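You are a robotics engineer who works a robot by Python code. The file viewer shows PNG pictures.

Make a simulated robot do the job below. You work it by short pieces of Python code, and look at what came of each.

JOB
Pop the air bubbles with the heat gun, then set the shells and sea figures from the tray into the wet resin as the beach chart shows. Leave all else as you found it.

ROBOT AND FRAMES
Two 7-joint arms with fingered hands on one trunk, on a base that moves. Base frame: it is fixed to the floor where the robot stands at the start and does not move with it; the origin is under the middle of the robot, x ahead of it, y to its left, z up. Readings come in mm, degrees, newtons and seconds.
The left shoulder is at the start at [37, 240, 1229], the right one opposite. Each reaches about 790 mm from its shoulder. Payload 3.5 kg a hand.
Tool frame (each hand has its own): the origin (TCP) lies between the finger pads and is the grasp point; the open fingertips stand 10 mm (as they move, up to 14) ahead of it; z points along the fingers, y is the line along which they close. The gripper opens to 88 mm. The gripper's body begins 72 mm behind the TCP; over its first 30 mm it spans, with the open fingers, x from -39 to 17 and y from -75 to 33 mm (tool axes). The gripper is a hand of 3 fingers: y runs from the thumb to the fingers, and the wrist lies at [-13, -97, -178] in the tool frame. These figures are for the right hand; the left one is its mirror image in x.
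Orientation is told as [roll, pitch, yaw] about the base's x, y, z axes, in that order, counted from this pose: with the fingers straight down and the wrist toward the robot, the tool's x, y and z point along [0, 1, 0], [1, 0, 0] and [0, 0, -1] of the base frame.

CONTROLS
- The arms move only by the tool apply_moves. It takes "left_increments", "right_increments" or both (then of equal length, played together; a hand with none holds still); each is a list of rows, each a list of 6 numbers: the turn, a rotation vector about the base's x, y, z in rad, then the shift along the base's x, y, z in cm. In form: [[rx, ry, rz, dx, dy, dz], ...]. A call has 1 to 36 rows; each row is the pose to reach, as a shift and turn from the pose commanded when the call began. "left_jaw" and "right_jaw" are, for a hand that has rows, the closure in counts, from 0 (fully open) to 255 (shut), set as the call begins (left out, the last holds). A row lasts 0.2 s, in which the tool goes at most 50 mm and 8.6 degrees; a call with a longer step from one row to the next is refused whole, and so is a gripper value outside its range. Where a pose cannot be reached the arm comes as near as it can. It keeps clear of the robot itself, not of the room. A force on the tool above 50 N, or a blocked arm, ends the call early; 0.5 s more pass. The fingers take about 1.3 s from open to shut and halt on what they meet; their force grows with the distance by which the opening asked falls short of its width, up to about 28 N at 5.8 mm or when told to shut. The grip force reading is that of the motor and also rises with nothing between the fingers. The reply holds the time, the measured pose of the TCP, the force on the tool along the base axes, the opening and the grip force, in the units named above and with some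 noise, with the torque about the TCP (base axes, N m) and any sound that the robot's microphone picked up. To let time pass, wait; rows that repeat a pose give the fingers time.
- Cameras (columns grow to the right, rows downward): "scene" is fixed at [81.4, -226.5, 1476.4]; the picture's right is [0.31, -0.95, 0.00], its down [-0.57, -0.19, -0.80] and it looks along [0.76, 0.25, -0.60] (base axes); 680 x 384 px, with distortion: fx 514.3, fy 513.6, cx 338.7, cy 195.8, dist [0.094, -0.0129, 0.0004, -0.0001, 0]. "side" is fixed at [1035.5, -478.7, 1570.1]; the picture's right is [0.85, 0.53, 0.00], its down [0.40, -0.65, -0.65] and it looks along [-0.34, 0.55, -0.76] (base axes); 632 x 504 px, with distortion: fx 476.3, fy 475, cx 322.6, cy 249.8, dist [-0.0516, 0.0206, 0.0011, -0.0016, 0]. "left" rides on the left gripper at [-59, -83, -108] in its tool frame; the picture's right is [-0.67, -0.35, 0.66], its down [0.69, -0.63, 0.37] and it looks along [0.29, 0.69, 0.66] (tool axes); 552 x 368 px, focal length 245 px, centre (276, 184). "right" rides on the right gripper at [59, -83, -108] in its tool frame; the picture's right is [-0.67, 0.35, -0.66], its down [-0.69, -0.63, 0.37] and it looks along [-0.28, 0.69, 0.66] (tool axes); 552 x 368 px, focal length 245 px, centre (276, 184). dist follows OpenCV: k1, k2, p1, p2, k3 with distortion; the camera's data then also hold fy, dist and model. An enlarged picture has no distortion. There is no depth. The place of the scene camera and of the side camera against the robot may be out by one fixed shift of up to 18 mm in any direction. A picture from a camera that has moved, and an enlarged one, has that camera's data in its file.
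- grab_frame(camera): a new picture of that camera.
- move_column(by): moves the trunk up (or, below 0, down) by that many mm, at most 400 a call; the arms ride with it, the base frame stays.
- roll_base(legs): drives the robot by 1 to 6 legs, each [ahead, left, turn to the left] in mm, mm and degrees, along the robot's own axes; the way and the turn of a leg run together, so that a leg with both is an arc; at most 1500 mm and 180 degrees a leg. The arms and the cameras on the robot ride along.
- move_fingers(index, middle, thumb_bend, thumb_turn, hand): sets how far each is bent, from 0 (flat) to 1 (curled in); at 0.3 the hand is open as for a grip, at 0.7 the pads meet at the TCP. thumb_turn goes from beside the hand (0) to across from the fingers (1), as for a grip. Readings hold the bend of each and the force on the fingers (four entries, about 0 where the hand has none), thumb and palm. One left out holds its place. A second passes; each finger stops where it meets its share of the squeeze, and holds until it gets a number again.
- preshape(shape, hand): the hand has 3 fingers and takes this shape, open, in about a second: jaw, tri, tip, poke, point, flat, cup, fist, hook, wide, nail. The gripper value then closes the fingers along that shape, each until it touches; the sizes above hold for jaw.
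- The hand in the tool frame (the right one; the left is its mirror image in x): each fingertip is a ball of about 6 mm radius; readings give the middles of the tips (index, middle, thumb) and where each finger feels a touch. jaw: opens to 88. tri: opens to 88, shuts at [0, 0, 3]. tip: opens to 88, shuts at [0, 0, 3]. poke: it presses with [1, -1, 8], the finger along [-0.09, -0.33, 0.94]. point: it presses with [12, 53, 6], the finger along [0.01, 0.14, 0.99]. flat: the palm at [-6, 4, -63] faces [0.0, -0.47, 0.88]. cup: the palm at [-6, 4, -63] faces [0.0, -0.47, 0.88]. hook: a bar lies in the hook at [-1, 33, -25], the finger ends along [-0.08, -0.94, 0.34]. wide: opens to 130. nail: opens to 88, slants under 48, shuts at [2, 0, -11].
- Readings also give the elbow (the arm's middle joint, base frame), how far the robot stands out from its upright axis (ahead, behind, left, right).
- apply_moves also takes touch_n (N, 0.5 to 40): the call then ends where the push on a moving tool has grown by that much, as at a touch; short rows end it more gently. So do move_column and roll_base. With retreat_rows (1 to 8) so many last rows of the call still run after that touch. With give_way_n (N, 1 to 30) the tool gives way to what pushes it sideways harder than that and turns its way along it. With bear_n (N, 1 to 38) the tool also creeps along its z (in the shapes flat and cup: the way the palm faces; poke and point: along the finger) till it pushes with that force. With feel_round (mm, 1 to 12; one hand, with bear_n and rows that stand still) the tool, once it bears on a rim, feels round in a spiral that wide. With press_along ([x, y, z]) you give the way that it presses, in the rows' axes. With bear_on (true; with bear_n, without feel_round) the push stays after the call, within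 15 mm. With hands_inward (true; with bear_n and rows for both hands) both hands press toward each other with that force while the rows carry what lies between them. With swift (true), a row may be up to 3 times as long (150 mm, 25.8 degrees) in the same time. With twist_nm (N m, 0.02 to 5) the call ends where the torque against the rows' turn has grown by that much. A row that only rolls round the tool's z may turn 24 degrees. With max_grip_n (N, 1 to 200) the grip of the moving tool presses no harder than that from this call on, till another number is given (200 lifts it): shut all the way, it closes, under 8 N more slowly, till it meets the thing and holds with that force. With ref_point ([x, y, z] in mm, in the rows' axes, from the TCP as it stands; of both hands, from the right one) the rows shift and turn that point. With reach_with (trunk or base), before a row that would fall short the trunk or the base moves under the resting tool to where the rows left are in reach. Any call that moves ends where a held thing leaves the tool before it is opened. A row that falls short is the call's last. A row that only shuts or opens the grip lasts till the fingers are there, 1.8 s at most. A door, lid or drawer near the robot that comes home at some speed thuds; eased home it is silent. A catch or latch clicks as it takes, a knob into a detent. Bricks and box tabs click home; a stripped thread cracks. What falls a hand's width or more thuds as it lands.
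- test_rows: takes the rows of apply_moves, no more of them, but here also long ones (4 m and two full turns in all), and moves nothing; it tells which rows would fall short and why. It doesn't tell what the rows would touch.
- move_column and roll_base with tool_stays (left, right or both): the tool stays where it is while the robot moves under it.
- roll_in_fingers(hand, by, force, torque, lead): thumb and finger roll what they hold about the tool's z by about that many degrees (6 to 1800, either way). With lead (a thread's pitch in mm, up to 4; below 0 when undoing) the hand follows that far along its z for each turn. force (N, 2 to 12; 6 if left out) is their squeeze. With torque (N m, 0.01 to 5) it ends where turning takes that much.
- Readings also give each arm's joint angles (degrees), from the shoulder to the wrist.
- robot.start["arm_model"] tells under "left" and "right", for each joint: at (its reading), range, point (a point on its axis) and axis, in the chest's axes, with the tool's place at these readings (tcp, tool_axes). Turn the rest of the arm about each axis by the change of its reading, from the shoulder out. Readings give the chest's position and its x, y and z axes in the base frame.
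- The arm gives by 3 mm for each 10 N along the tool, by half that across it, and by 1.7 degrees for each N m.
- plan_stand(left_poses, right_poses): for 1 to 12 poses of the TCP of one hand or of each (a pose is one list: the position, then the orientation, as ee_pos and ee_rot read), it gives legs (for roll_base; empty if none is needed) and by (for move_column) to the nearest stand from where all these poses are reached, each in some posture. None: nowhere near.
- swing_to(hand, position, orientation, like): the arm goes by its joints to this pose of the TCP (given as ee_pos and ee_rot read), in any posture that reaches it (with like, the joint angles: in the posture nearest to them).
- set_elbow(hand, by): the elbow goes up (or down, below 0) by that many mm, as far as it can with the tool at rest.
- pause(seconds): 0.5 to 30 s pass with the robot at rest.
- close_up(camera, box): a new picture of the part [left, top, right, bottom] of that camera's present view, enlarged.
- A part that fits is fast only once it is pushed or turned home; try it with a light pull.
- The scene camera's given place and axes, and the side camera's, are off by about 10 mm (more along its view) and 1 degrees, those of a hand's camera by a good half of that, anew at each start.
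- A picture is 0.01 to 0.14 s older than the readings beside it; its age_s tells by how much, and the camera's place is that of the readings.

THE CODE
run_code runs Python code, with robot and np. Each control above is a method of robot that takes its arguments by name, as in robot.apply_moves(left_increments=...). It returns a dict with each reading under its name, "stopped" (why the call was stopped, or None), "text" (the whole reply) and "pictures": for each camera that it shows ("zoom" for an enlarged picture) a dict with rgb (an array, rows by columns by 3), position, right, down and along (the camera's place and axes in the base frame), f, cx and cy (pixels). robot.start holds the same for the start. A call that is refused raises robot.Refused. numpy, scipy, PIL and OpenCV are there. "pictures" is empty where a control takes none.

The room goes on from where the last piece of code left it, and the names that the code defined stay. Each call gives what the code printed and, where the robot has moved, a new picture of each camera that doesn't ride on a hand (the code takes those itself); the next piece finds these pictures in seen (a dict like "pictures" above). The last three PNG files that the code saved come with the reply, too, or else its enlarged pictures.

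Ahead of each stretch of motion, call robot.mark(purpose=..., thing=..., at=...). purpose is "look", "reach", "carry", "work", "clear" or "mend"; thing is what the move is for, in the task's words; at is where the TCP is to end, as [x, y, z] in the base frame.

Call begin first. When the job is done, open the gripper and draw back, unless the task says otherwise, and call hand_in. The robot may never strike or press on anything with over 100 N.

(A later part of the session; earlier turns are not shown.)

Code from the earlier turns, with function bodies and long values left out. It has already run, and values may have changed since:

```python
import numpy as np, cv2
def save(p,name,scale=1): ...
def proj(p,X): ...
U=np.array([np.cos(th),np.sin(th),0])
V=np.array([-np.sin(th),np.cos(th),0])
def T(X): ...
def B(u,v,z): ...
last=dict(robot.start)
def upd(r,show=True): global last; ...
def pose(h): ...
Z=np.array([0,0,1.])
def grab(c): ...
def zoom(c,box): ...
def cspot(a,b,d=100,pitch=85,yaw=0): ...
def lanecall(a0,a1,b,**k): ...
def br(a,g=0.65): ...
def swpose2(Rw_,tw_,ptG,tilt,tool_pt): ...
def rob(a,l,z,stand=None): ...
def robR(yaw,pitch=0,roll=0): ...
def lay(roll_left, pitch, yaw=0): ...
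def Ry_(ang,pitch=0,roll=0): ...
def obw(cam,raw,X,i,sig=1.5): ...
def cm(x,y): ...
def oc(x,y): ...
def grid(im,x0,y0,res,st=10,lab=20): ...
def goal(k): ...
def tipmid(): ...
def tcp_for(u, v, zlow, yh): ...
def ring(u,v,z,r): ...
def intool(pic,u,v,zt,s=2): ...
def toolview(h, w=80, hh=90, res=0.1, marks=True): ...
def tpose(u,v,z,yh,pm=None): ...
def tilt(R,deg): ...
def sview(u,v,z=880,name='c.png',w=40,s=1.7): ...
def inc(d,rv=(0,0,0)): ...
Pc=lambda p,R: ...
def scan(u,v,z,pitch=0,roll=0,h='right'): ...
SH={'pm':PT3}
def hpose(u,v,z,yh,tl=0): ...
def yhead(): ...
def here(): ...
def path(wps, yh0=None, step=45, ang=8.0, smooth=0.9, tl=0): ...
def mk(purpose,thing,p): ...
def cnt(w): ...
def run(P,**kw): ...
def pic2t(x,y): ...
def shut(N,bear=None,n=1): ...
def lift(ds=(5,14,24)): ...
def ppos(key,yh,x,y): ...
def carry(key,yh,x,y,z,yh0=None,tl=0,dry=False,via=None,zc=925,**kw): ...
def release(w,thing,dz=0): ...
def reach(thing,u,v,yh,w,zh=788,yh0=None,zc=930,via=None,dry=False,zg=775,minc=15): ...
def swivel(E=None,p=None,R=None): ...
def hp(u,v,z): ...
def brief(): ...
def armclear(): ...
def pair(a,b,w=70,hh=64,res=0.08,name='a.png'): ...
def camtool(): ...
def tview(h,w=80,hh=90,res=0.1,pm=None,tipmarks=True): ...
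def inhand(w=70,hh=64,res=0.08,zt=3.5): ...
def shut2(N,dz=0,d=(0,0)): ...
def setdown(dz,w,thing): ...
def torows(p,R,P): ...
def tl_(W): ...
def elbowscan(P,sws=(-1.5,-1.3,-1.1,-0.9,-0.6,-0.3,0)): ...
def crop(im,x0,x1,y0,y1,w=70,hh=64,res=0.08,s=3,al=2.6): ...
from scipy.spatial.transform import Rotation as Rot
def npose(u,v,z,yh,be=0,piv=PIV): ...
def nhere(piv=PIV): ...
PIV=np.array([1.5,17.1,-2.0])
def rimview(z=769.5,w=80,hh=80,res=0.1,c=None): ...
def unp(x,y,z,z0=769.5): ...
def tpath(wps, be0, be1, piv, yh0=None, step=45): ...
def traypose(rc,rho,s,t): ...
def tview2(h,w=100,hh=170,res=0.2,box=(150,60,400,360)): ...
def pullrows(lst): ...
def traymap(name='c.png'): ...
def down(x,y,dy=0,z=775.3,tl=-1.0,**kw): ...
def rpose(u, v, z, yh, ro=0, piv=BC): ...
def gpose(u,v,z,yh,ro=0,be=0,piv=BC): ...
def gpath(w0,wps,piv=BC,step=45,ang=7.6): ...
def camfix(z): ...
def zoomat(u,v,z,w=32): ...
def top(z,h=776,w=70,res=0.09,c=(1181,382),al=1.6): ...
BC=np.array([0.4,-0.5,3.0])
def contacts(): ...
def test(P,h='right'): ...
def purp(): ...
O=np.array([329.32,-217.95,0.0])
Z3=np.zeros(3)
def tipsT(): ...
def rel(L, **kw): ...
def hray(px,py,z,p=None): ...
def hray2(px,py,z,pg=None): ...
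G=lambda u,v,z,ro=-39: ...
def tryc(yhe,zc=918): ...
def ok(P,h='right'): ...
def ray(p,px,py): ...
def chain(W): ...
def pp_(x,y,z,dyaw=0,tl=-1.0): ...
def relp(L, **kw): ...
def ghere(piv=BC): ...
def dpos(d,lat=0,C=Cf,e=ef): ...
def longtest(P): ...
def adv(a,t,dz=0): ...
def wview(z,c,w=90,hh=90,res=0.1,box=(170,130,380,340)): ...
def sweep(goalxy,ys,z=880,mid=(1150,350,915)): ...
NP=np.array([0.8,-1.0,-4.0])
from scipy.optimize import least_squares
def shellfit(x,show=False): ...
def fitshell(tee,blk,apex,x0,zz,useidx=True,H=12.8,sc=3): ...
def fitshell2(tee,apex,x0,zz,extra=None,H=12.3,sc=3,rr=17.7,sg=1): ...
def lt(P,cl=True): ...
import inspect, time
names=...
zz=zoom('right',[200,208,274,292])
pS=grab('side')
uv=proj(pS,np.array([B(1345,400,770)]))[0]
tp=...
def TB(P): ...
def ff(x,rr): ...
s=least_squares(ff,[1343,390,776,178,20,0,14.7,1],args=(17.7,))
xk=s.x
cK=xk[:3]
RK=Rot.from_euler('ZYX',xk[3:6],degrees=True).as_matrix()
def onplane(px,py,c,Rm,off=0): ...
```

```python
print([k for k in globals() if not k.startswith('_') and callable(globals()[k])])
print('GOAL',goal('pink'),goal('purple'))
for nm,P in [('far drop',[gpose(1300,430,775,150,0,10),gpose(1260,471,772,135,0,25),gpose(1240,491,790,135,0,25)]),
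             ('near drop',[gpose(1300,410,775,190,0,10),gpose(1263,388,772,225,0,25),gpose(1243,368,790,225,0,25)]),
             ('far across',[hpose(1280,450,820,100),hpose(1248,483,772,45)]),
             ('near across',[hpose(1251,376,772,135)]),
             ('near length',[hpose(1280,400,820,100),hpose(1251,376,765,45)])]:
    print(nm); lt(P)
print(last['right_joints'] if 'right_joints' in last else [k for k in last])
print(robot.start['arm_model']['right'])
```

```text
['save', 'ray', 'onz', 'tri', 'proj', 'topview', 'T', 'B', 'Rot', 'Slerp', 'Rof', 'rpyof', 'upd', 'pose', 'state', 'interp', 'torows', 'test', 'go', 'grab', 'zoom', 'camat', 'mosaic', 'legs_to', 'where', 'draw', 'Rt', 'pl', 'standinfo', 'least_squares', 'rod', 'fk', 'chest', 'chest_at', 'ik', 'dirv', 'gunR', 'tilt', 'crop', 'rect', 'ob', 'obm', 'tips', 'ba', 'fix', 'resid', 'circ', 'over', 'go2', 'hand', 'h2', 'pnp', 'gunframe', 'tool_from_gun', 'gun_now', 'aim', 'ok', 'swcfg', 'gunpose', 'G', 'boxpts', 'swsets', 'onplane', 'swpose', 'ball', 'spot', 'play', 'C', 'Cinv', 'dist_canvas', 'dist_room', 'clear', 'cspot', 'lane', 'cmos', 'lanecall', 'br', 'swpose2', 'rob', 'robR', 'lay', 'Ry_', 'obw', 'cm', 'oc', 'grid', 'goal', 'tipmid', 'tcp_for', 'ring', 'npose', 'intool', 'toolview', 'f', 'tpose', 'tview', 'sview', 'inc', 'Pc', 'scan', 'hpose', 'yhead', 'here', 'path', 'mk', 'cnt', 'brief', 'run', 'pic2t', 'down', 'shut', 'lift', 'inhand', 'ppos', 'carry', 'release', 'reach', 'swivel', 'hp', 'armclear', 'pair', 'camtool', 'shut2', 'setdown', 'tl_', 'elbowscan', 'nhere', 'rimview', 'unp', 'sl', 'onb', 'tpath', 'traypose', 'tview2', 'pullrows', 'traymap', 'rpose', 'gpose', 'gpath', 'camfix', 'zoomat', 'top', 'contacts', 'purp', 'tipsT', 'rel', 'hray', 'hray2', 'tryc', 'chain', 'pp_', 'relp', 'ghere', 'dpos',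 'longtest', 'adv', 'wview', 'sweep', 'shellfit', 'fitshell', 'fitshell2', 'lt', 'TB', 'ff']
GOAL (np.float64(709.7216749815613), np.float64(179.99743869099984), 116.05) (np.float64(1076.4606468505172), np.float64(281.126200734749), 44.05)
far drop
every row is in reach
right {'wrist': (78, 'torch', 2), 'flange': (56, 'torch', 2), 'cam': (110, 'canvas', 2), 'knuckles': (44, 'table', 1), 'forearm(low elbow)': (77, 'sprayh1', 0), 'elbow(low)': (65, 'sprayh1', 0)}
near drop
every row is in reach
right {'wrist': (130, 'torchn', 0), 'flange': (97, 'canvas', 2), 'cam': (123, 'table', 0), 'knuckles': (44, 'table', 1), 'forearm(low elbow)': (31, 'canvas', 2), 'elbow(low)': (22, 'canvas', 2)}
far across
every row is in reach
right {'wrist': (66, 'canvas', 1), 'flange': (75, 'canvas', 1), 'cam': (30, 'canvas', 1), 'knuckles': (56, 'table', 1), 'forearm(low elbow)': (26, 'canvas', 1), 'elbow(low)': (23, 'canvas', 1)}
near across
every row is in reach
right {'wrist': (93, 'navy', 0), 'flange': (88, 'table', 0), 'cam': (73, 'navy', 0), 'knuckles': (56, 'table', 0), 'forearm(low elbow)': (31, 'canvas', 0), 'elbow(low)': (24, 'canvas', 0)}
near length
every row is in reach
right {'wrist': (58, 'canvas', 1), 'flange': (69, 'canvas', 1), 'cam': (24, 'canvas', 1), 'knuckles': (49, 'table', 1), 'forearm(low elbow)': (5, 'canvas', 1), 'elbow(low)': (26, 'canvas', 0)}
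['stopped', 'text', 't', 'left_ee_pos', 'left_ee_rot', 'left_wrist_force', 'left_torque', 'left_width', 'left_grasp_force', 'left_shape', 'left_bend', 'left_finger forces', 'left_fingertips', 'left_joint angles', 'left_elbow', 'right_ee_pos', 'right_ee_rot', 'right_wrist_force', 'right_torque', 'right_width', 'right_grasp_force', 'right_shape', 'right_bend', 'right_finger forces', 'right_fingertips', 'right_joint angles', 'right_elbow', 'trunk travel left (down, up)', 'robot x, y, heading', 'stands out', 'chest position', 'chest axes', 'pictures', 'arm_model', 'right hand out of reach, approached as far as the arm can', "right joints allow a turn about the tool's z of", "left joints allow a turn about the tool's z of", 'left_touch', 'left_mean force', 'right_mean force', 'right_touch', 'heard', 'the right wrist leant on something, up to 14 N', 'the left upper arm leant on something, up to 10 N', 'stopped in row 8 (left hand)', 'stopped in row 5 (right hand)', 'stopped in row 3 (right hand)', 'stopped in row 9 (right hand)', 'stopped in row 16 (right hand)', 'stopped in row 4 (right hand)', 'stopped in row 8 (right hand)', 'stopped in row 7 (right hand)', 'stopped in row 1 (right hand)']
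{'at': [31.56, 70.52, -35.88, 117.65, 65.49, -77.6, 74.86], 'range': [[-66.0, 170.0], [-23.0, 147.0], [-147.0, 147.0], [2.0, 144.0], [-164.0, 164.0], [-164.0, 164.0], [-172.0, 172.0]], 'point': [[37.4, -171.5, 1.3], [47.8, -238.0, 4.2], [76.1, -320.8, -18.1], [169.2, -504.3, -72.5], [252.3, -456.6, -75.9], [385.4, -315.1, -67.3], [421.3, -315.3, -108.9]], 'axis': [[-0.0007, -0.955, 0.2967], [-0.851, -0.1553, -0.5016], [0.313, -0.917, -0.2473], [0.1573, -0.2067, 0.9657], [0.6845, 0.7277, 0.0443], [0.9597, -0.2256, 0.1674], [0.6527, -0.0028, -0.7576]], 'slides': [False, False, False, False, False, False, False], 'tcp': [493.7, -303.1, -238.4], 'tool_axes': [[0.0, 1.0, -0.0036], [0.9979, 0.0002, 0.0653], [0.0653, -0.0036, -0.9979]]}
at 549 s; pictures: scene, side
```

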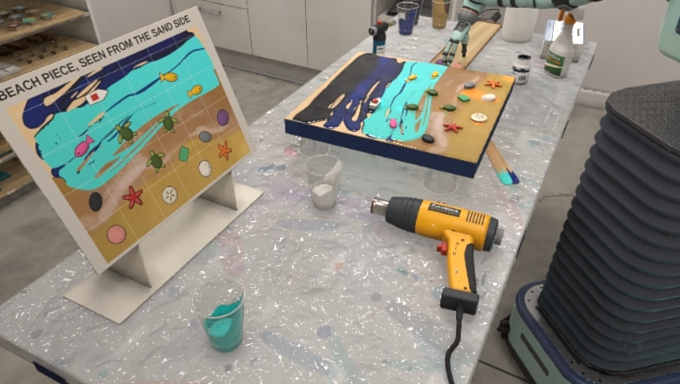

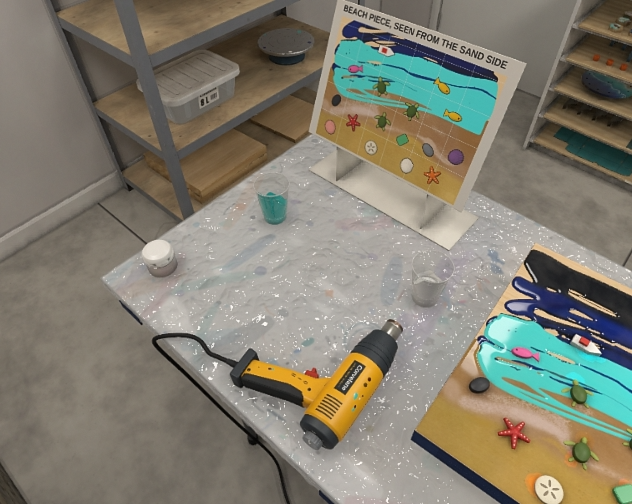

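```python
JP=np.array([-1.5,-0.5,3.0])
eK=np.array([np.cos(np.radians(174.5)),np.sin(np.radians(174.5))])
c0,be0,ro0=ghere(JP); print(c0,be0,ro0)
q=cK[:2]-7.3*eK
mk('mend','pink shell',gpose(*q,772.3,174.5,piv=JP)[0])
P=[gpose(*(c0[:2]+(q-c0[:2])*f),z,165.2+9.3*f,0,be0*(1-f),JP) for f,z in ((0.25,795),(0.6,794),(0.9,792.5),(1,790),(1,787),(1,785))]
r=run(P,right_jaw=cnt(30),max_grip_n=20)
print(tipsT(),ghere(JP))
save(wview(773,(1345,395),w=90,hh=70,res=0.1),'b.png')
```

```text
[1336.6  401.   794.9] 0.2 -0.09999939076516043
t 550.4 stopped None
at [1351.1  386.7  788.9] 174.5 {'wrist_force': [0.6, 0.4, 0.2], 'width': 28.4, 'grasp_force': 0.1, 'finger forces': [0.0, 0.0, 0.0, 0.1, 0.1, 0.0], 'fingertips': [[4.5, 18.8, 3.3], [-8.7, 20.6, 2.6], [-0.3, -19.3, 1.7]], 'touch': [[-0.4, 16.8, 2.0], None, [0.4, -17.4, 3.8]]}
  elbow (-62, array([1329.,  141., 1048.]), 583)
[array([1329.8,  386.3,  785.7]), array([1329.2,  399.6,  786.4]), array([1368.2,  387.4,  787.1])] (array([1349.6,  390.4,  785.9]), np.float64(-0.29999999999999993), np.float64(-0.1999972584383506))
camera [1425.9  323.5  886.3]
at 550 s; pictures: scene, side, b.png
```

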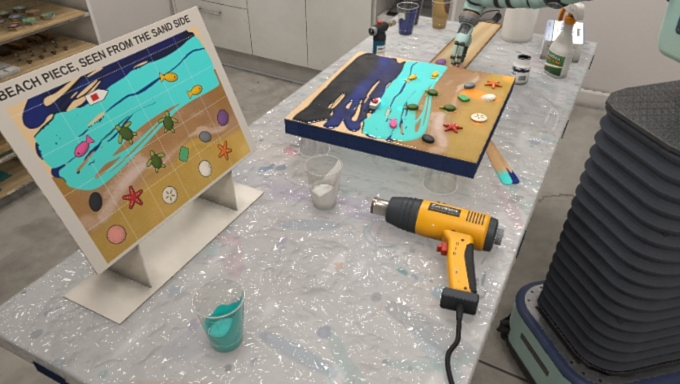

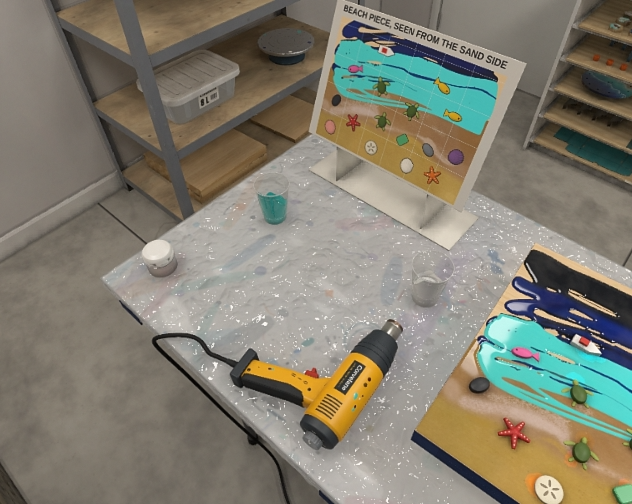

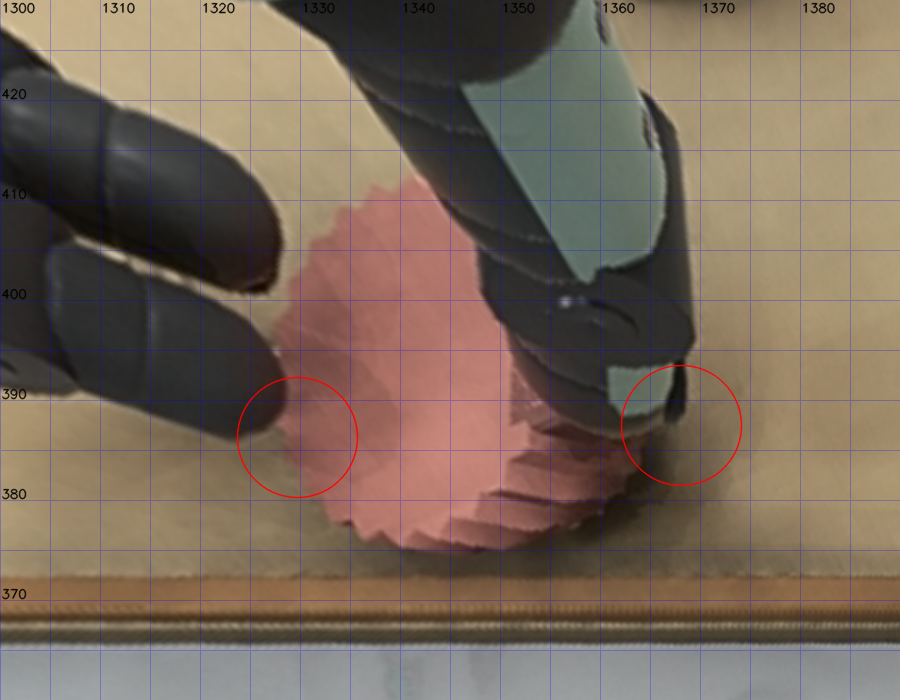

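```python
c0,be0,ro0=ghere(JP)
mk('mend','pink shell',gpose(*(c0[:2]+6*eK),772.4,174.5,piv=JP)[0])
P=[gpose(*(c0[:2]+a*eK),z,174.5,0,0,JP) for a,z in ((-1.5,782.5),(-1.5,779),(-0.3,776.6),(2,774.6),(4.5,773.2),(6,772.5))]
r=run(P)
print(tipsT(),ghere(JP))
ia=wview(773,(1340,398),w=90,hh=70,res=0.1); save(ia,'a.png')
```

```text
t 551.8 stopped None
at [1346.2  387.3  775.9] 174.5 {'wrist_force': [0.7, 1.0, 2.0], 'width': 31.2, 'grasp_force': 0.1, 'finger forces': [1.1, 0.3, 0.0, 0.0, 1.2, 0.1], 'fingertips': [[5.0, 19.4, 3.6], [-9.1, 21.5, 3.5], [0.1, -21.3, 2.7]], 'touch': [[7.7, 20.9, 9.7], None, [2.8, -25.4, 8.5]]}
  elbow (-58, array([1321.,  149., 1042.]), 585)
[array([1324.2,  386.4,  772.3]), array([1323.4,  400.6,  772.4]), array([1365.2,  387.4,  773.2])] (array([1344.6,  391. ,  772.9]), np.float64(0.1), np.float64(-0.0999998476911741))
camera [1421.   324.5  875.5]
at 552 s; pictures: scene, side, a.png
```

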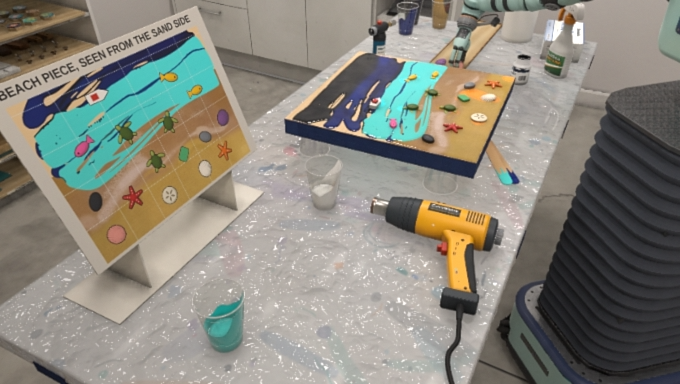

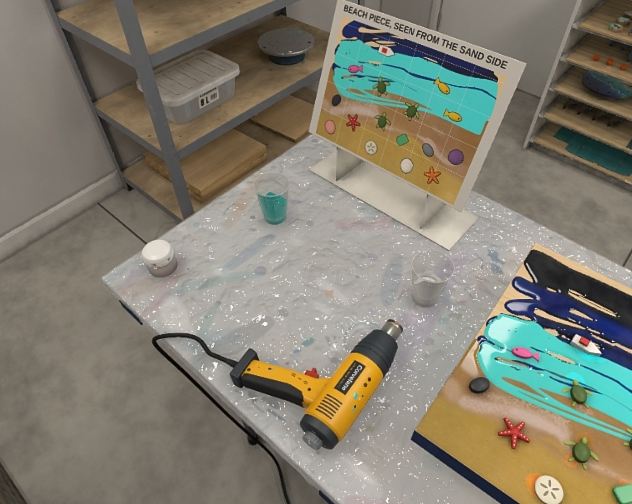

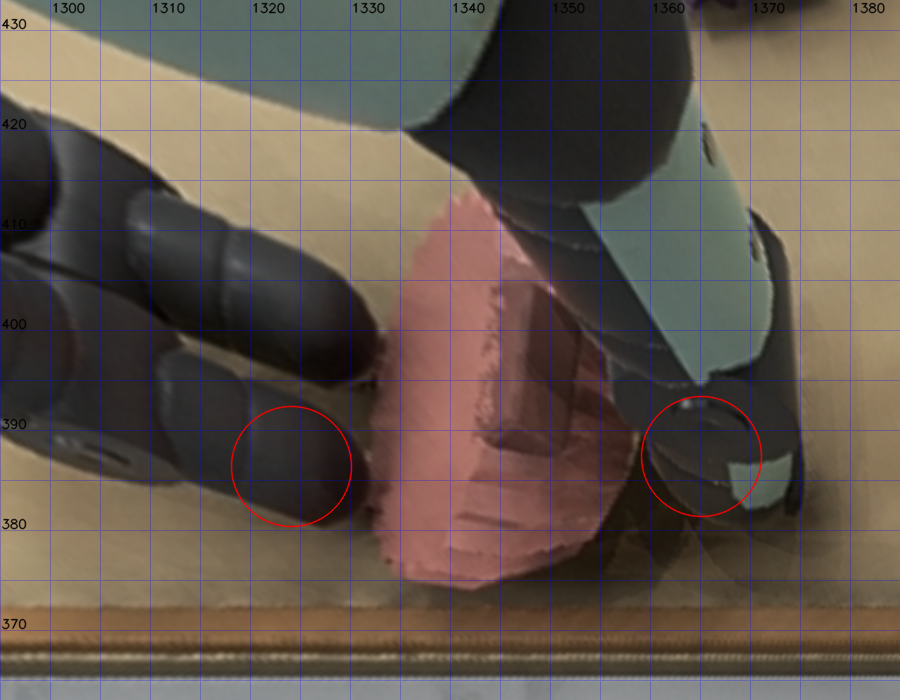

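```python
ia=wview(773,(1340,398),w=90,hh=70,res=0.1); save(ia,'a.png')
zz=zoom('right',[215,170,335,270]); save(zz,'b.png',2)
zs=sview(1345,400,770,'c.png',w=26,s=1.5)
```

```text
camera [1421.   324.5  875.5]
at 552 s; pictures: a.png, b.png, c.png
```

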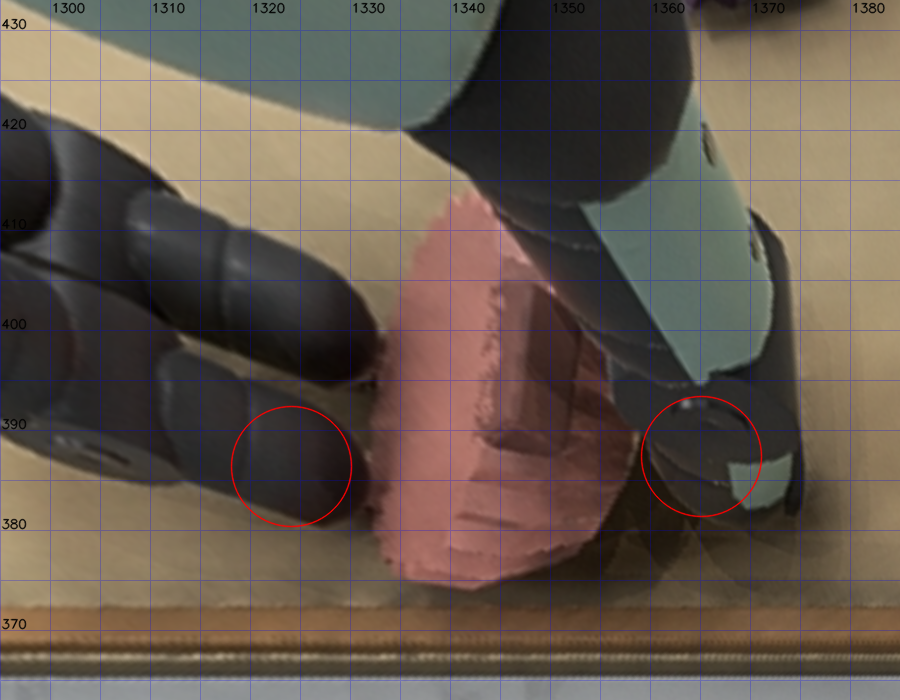

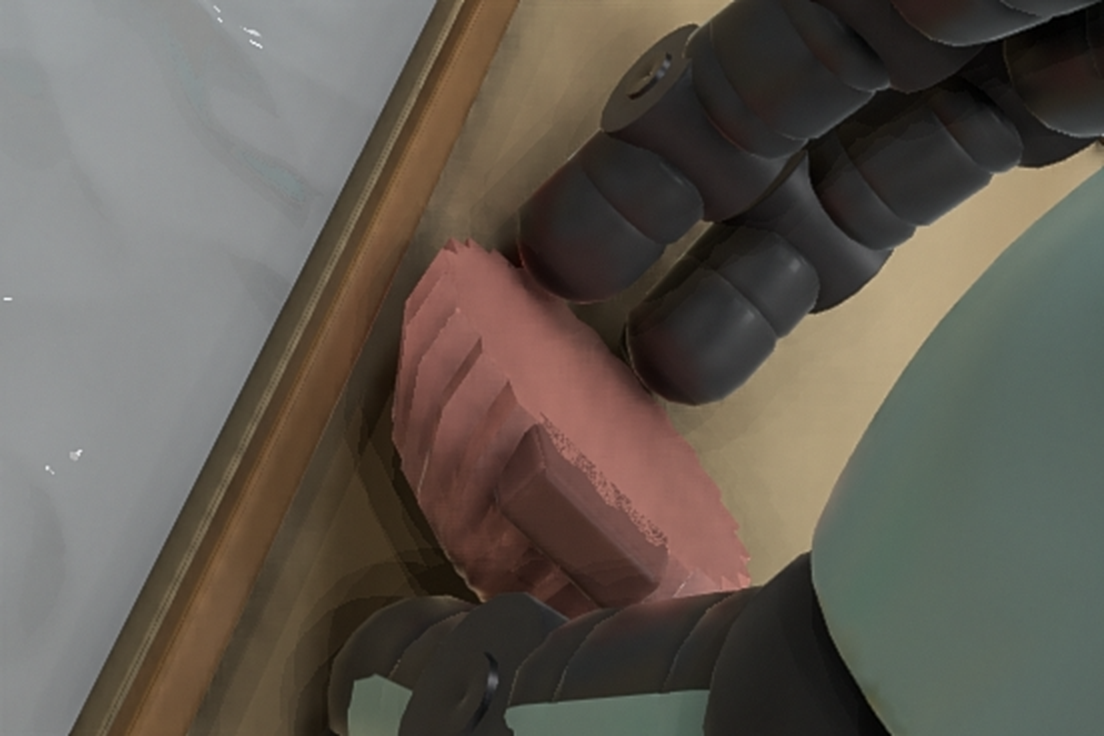

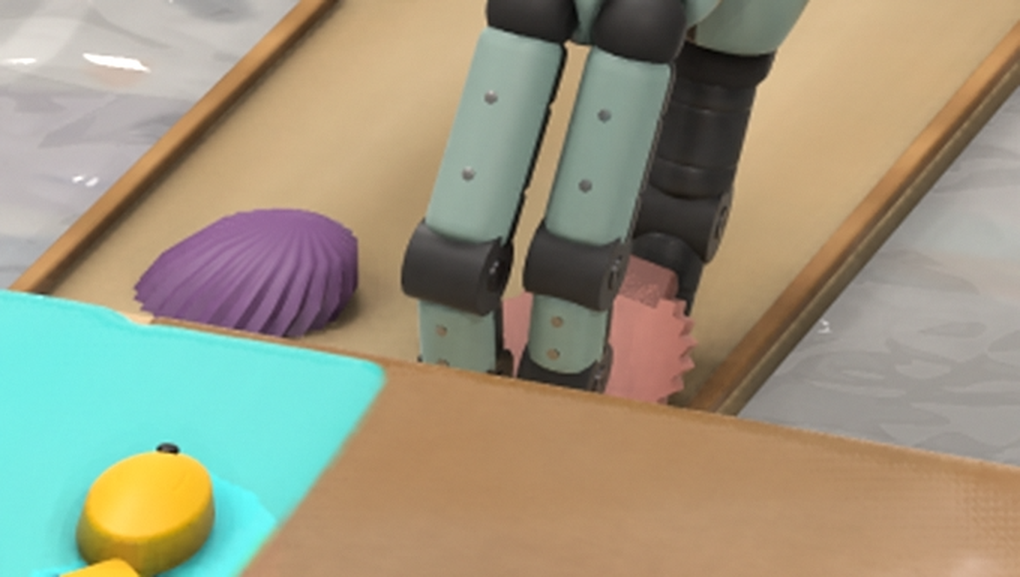

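```python
r=upd(robot.pause(seconds=0.5)); brief(); contacts()
ia=wview(773,(1340,398),w=90,hh=70,res=0.1); save(ia,'a.png')
zz=zoom('right',[215,170,335,270]); save(zz,'b.png',2)
zs=sview(1345,400,770,'c.png',w=26,s=1.5)
```

```text
t 552.3 stopped None
at [1346.   387.2  775.9] 174.5 {'wrist_force': [0.6, -0.5, 2.3], 'width': 31.2, 'grasp_force': 0.0, 'finger forces': [1.0, 0.2, 0.0, 0.0, 1.8, 0.1], 'fingertips': [[5.0, 19.4, 3.6], [-9.1, 21.5, 3.5], [0.1, -21.3, 2.7]], 'touch': [[7.5, 21.1, 9.9], None, [3.2, -25.3, 10.0]]}
  elbow (-58, array([1321.,  149., 1042.]), 585)
0 [2.5 1.7 6.3] world -1.9 -2.3 -6.3
2 [ 3.1 -4.   7.3] world 3.7 -3.5 -7.3
camera [1420.8  324.5  875.6]
at 552 s; pictures: scene, side, a.png, b.png, c.png
```

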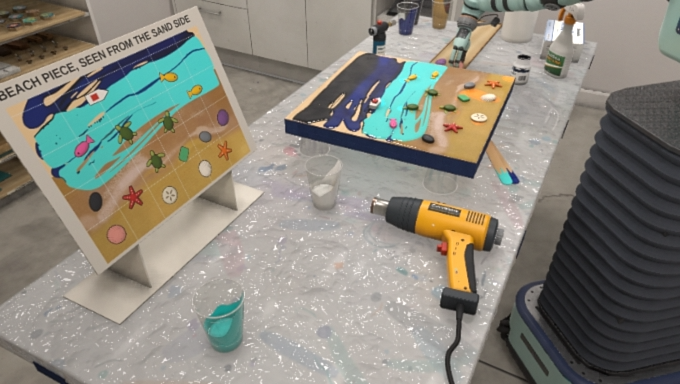

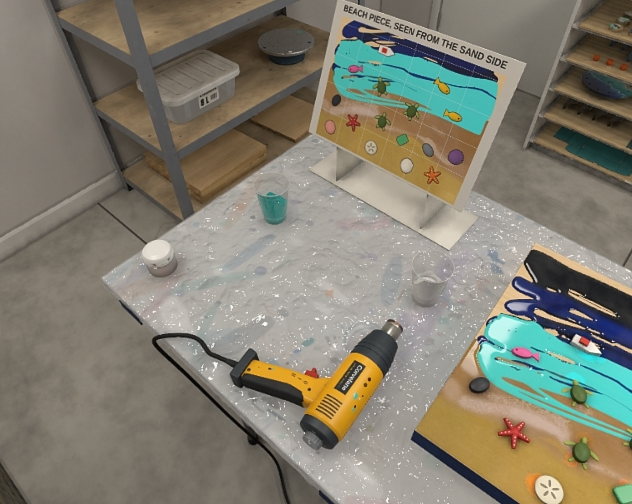

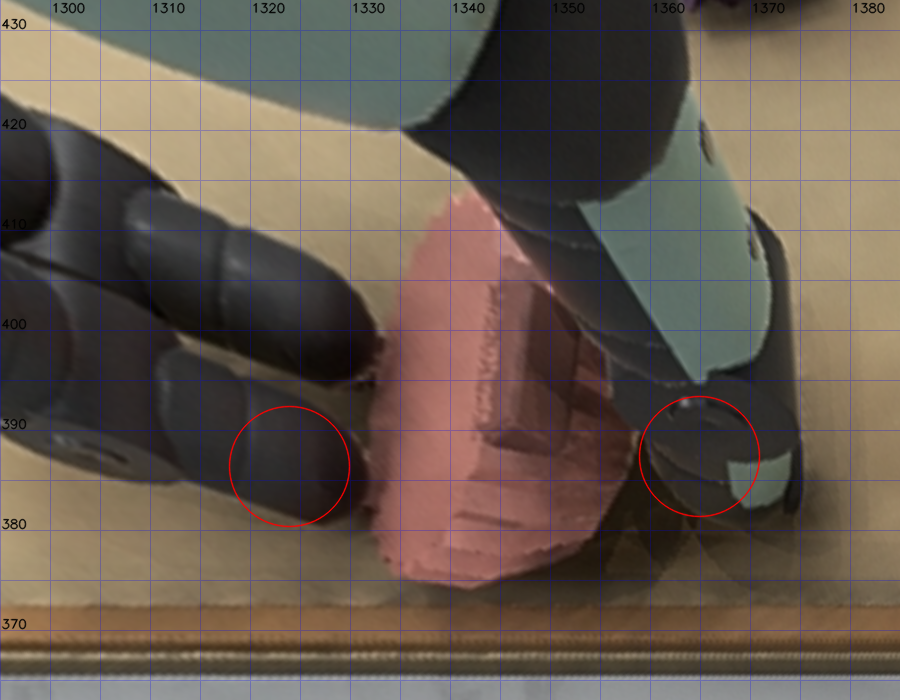

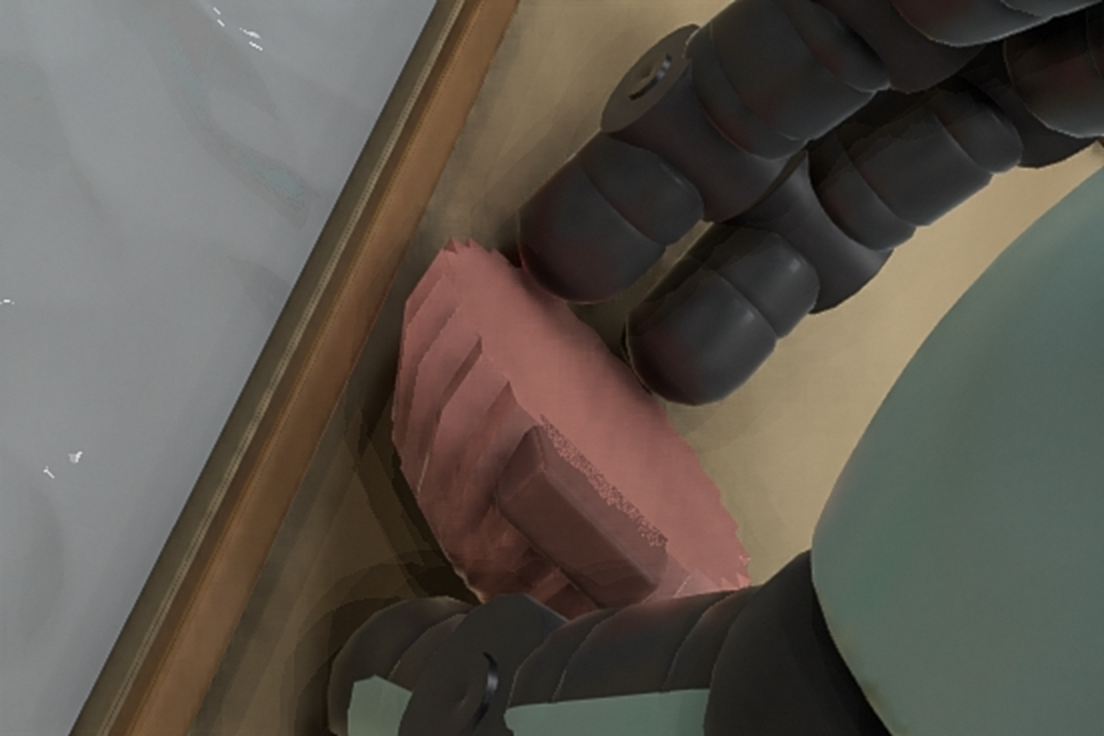

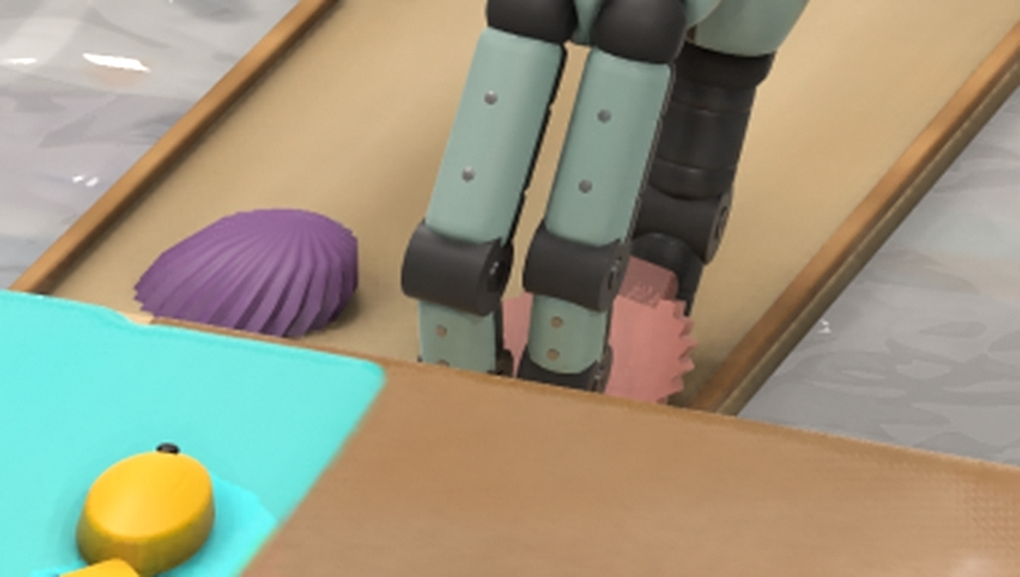

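```python
r=rel([(0,0,0.8)]*5,right_jaw=255,max_grip_n=1.6); contacts(); print(tipsT(),ghere(JP))
ia=wview(773,(1340,398),w=90,hh=70,res=0.1); save(ia,'a.png')
zz=zoom('right',[215,170,335,270]); save(zz,'b.png',2)
zs=sview(1345,400,770,'c.png',w=26,s=1.5)
```

```text
at [1345.1  387.2  776. ] 174.5 {'wrist_force': [0.4, 0.4, 1.7], 'width': 0.0, 'grasp_force': 1.4, 'finger forces': [1.5, 0.9, 0.0, 0.0, 4.6, 0.0], 'fingertips': [[6.2, 5.1, 4.2], [-9.1, 4.2, 4.3], [0.1, -9.0, 3.3]], 'touch': [[6.0, 0.5, 2.6], [-9.0, -1.4, 2.8], [2.4, -9.0, 6.4]]}
  elbow (-58, array([1323.,  145., 1039.]), 585)
0 [-0.2 -4.6 -1.6] world 4.6 -0.2 1.6
2 [2.3 0.  3.1] world -0.2 -2.3 -3.1
[array([1337.2,  383.7,  771.8]), array([1339.6,  398.9,  771.7]), array([1351.8,  388.5,  772.7])] (array([1343.5,  390.9,  773. ]), np.float64(0.1), np.float64(-0.0999998476911741))
camera [1418.7  323.3  876.4]
at 554 s; pictures: scene, side, a.png, b.png, c.png
```

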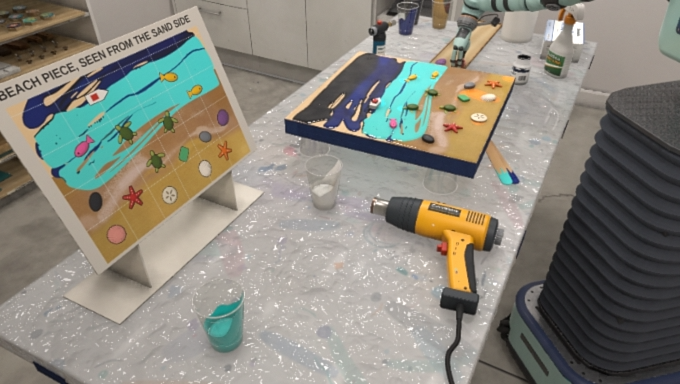

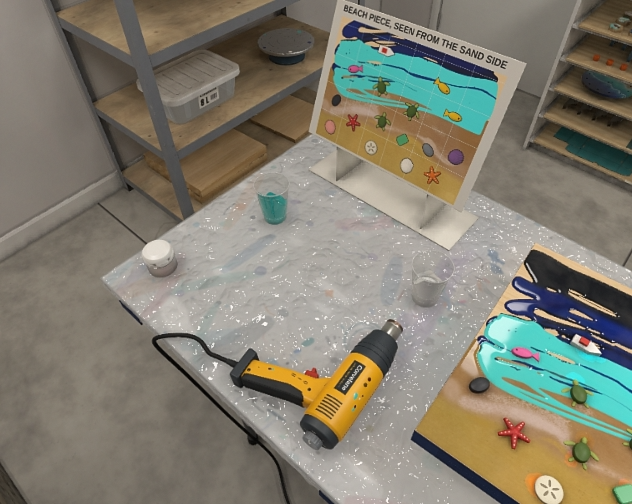

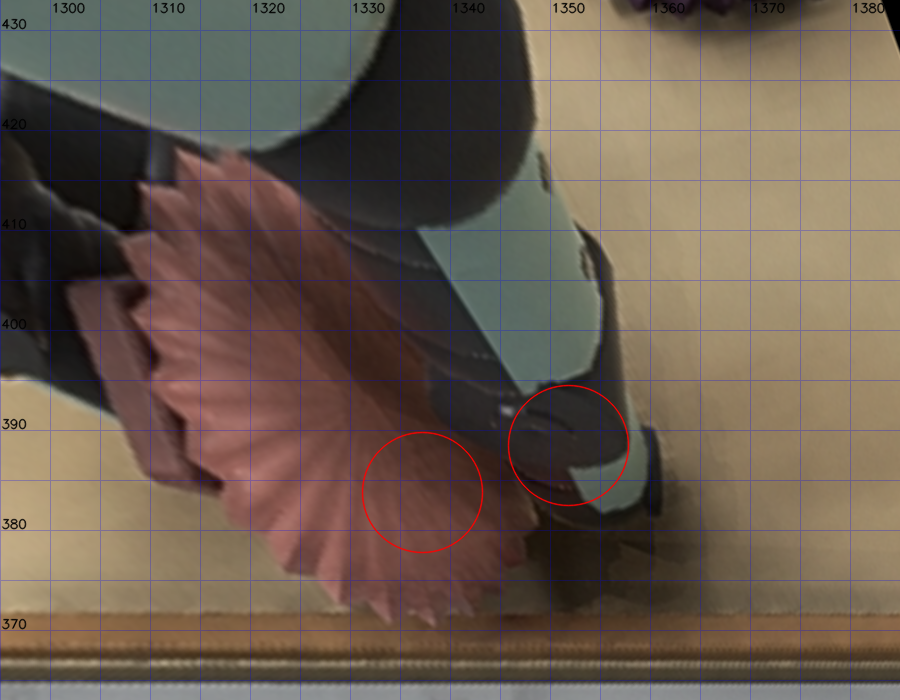

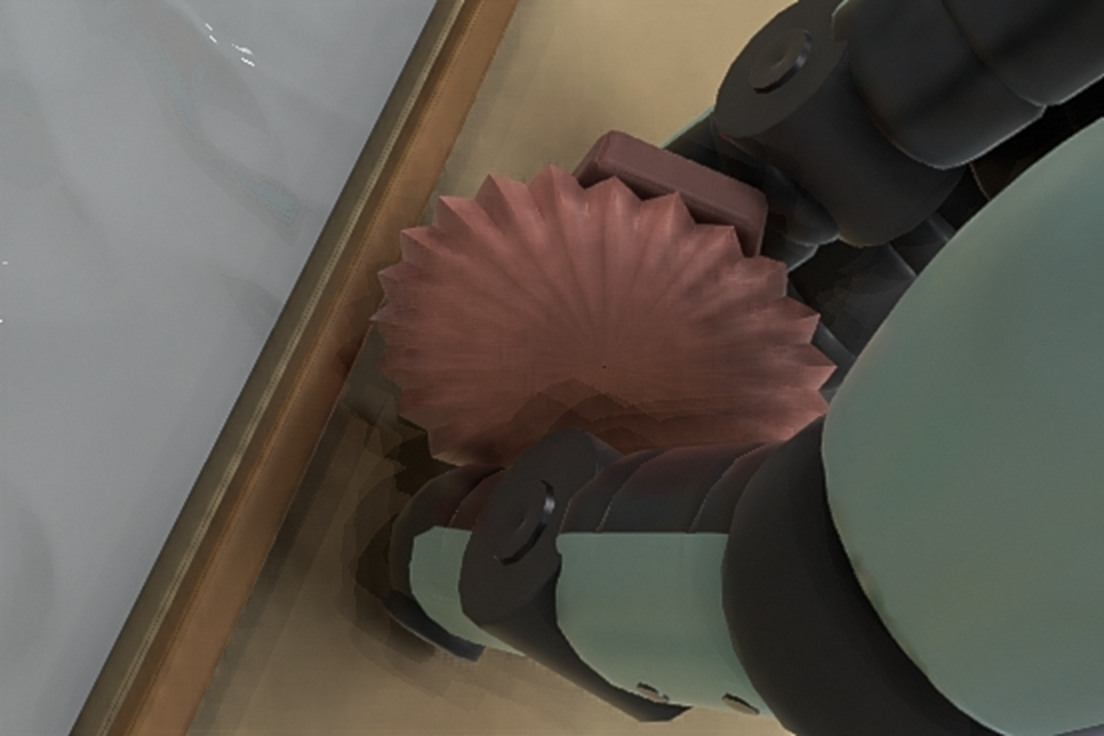

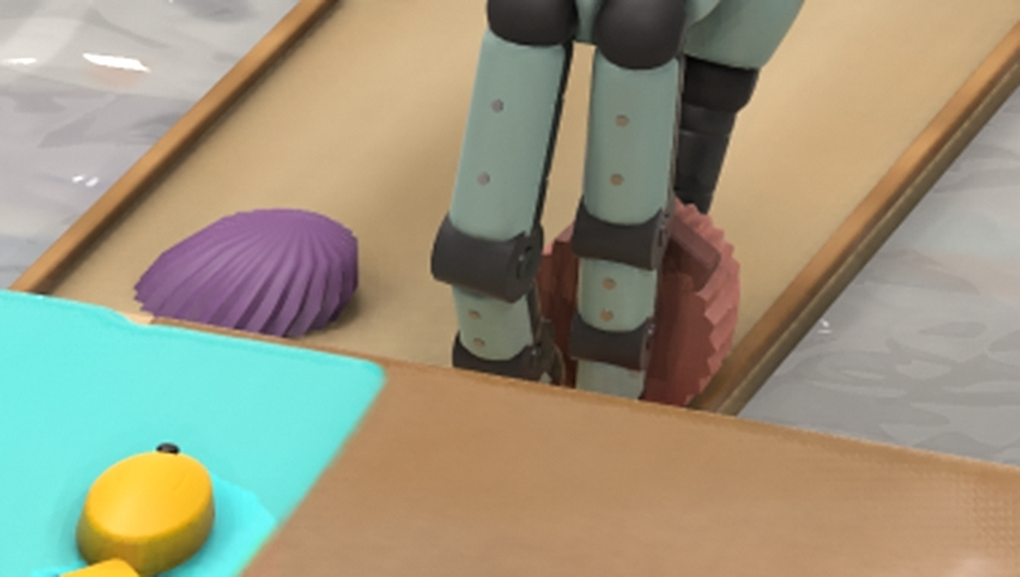

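```python
tp=np.array([(398,410),(381,367),(371,320),(378,273),(402,231),(440,197),(490,174),(552,165),(615,177),(677,192),(732,227),(783,265),(819,318),(837,368),(828,408)],float)/2
def fitK(tp,k0,apex,x0,zz,sg=1,rr=17.7):
    # teeth tp, tooth k0 is the hinge one; z of the shell frame points to the dome
    def f(x):
        c=x[:3]; Rm=Rot.from_rotvec(x[3:6]).as_matrix()@x0[1]
        a=np.radians(180+sg*15*(np.arange(len(tp))-k0))
        m=np.vstack([np.c_[rr*np.cos(a),rr*np.sin(a),0*a],[[-x[6],0,x[7]]]])
        return np.r_[(proj(zz,TB(c+m@Rm.T))-np.vstack([tp,apex])).ravel(),(x[6]-10.7)*1.5,(x[7]-12.3)*1.5]
    s=least_squares(f,np.r_[x0[0],0,0,0,10.7,12.3]); c=s.x[:3]; Rm=Rot.from_rotvec(s.x[3:6]).as_matrix()@x0[1]
    print('c',c.round(1),'fan dir',Rm[:,0].round(2),'dome dir',Rm[:,2].round(2),'rest',s.x[6:].round(1),'rms',np.sqrt((s.fun**2).mean()).round(2))
    return c,Rm
R0=np.array([[0.3,0,-0.95],[0,1,0],[0.95,0,0.3]]).T
for sg in (1,-1):
    cK,RK=fitK(tp,9,np.array([604,367])/2,(np.array([1338,388,785.]),R0),zz,sg)
```

```text
c [1075.8  570.   487.5] fan dir [ 0.9  0.1 -0.4] dome dir [-0.4  0.6 -0.7] rest [10.5 41.3] rms 50.28
c [1340.6  385.2  783.5] fan dir [ 0.2  0.5 -0.8] dome dir [ 1.  -0.1  0.2] rest [10.7 11.9] rms 1.25
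at 554 s; pictures: none, as the robot has not moved
```

```python
np.set_printoptions(precision=2,suppress=True)
print(RK.T)
p_,R_=pose('right'); 
cKt=R_.T@(TB(cK[None])[0]-p_); RKt=R_.T@np.c_[U,V,Z]@RK; print('in tool',cKt,RKt.T)
save(wview(769,(1270,385),w=90,hh=70,res=0.1,box=(225,95,325,185)),'a.png')
```

```text
[[ 0.23  0.47 -0.85]
 [ 0.03  0.87  0.49]
 [ 0.97 -0.14  0.18]]
in tool [ 4.34  1.83 -7.51] [[-0.48 -0.18  0.85]
 [-0.87  0.05 -0.48]
 [ 0.04 -0.98 -0.18]]
camera [1418.67  323.35  876.44]
at 554 s; pictures: a.png
```

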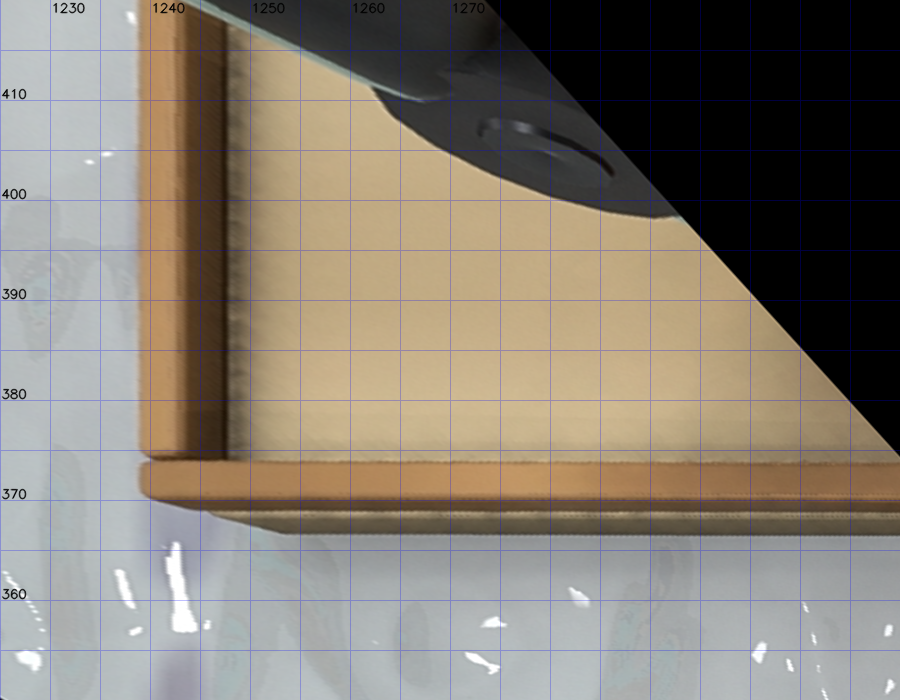

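```python
MP=np.array([-9.1,4.2,4.3]); CN=np.array([1241,369.5]); dg=np.array([1,1])/2**.5; lt_=np.array([1,-1])/2**.5
c0,be0,ro0=ghere(MP); print(c0)
q=CN+12.3*dg-9.2*lt_
P=gpath((*c0,174.5,0,0),[(c0[0]-6,c0[1]+1,780,177,4,7),(1290,398,783,198,13,17),(q[0]+6,q[1]+5,781,219,18,20),(*q,778,225,18,20)],piv=MP,ang=7.8)
print(len(P)); lt(P)
for p_,R_ in P:
    cc=T(p_+R_@cKt); n=np.c_[U,V,Z].T@R_@RKt[:,2]; print(cc.round(1),'tilt',round(np.degrees(np.arccos(-n[2]))),'fall',round(np.degrees(np.arctan2(-n[1],-n[0]))%360),'low',round(cc[2]-17.7*np.hypot(n[0],n[1]),1),swivel(last['right_elbow'],p_,R_)[2])
```

```text
[1339.55  398.88  771.71]
10
every row is in reach
right {'wrist': (150, 'table', 0), 'flange': (99, 'table', 0), 'cam': (101, 'navy', 3), 'knuckles': (52, 'table', 9), 'forearm(low elbow)': (41, 'canvas', 9), 'elbow(low)': (29, 'canvas', 9)}
[1337.8  385.4  786.7] tilt 103 fall 173 low 769.5 574
[1329.8  385.2  790.2] tilt 107 fall 176 low 773.4 557
[1319.6  384.5  791.4] tilt 110 fall 181 low 774.9 544
[1308.7  383.7  791.6] tilt 113 fall 186 low 775.4 532
[1297.9  382.8  791.6] tilt 115 fall 191 low 775.7 521
[1286.8  381.3  791. ] tilt 117 fall 197 low 775.3 513
[1275.6  379.3  790. ] tilt 118 fall 204 low 774.4 507
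[1265.   377.2  788.7] tilt 118 fall 210 low 773.2 503
[1256.3  374.3  786.5] tilt 119 fall 217 low 771.1 501
[1254.7  373.   785.5] tilt 119 fall 219 low 770.0 502
at 554 s; pictures: scene, side
```

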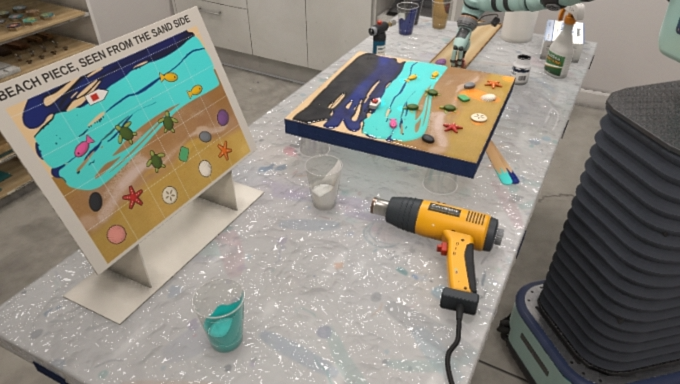

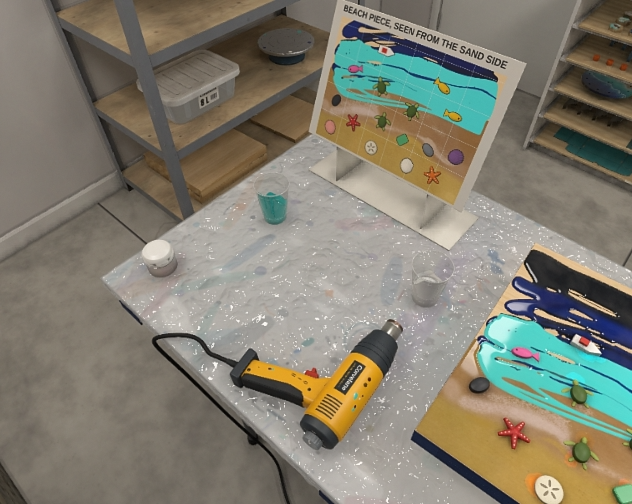

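```python
P=gpath((*c0,174.5,0,0),[(c0[0]-6,c0[1]+2,779,177,-4,7),(1290,408,781,198,-13,17),(q[0]+10,q[1]+8,780.5,219,-18,20),(*q,778,225,-18,20)],piv=MP,ang=7.8)
print(len(P)); lt(P); elbowscan(P)
for p_,R_ in P:
    cc=T(p_+R_@cKt); n=np.c_[U,V,Z].T@R_@RKt[:,2]; print(cc.round(1),'tilt',round(np.degrees(np.arccos(-n[2]))),'fall',round(np.degrees(np.arctan2(-n[1],-n[0]))%360),'low',round(cc[2]-17.7*np.hypot(n[0],n[1]),1),swivel(last['right_elbow'],p_,R_)[2], T(p_+R_@np.array([6.2,5.1,4.2])).round(1))
```

```text
10
every row is in reach
right {'wrist': (95, 'torch', 7), 'flange': (89, 'canvas', 9), 'cam': (112, 'navy', 0), 'knuckles': (57, 'table', 9), 'forearm(low elbow)': (72, 'canvas', 9), 'elbow(low)': (60, 'canvas', 9)}
{-86: (89, 'sprayh1', 0), -74: (86, 'sprayh1', 0), -63: (85, 'sprayh1', 0), -52: (87, 'sprayh1', 0), -34: (93, 'sprayh1', 0), -17: (85, 'canvas', 9), 0: (65, 'canvas', 9)}
[1337.8  386.5  787. ] tilt 103 fall 173 low 769.9 583 [1335.   384.5  775.2]
[1329.5  389.   791.4] tilt 108 fall 178 low 774.6 583 [1327.7  386.3  779.5]
[1318.8  391.6  793.3] tilt 111 fall 183 low 776.9 584 [1317.9  388.2  781.5]
[1307.   394.2  794.4] tilt 114 fall 190 low 778.3 585 [1307.1  390.3  782.7]
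[1295.2  395.7  795.2] tilt 117 fall 196 low 779.4 585 [1296.3  391.5  783.7]
[1283.7  394.1  795.6] tilt 118 fall 203 low 780.1 581 [1285.7  389.9  784.2]
[1272.6  390.   795.7] tilt 119 fall 210 low 780.3 575 [1275.4  385.8  784.5]
[1261.6  385.1  795.4] tilt 120 fall 217 low 780.2 568 [1265.   381.2  784.3]
[1250.7  378.7  794.1] tilt 121 fall 224 low 779.0 558 [1254.7  375.2  783.1]
[1247.5  376.1  793.3] tilt 121 fall 226 low 778.1 554 [1251.7  372.7  782.2]
at 554 s; pictures: scene, side
```

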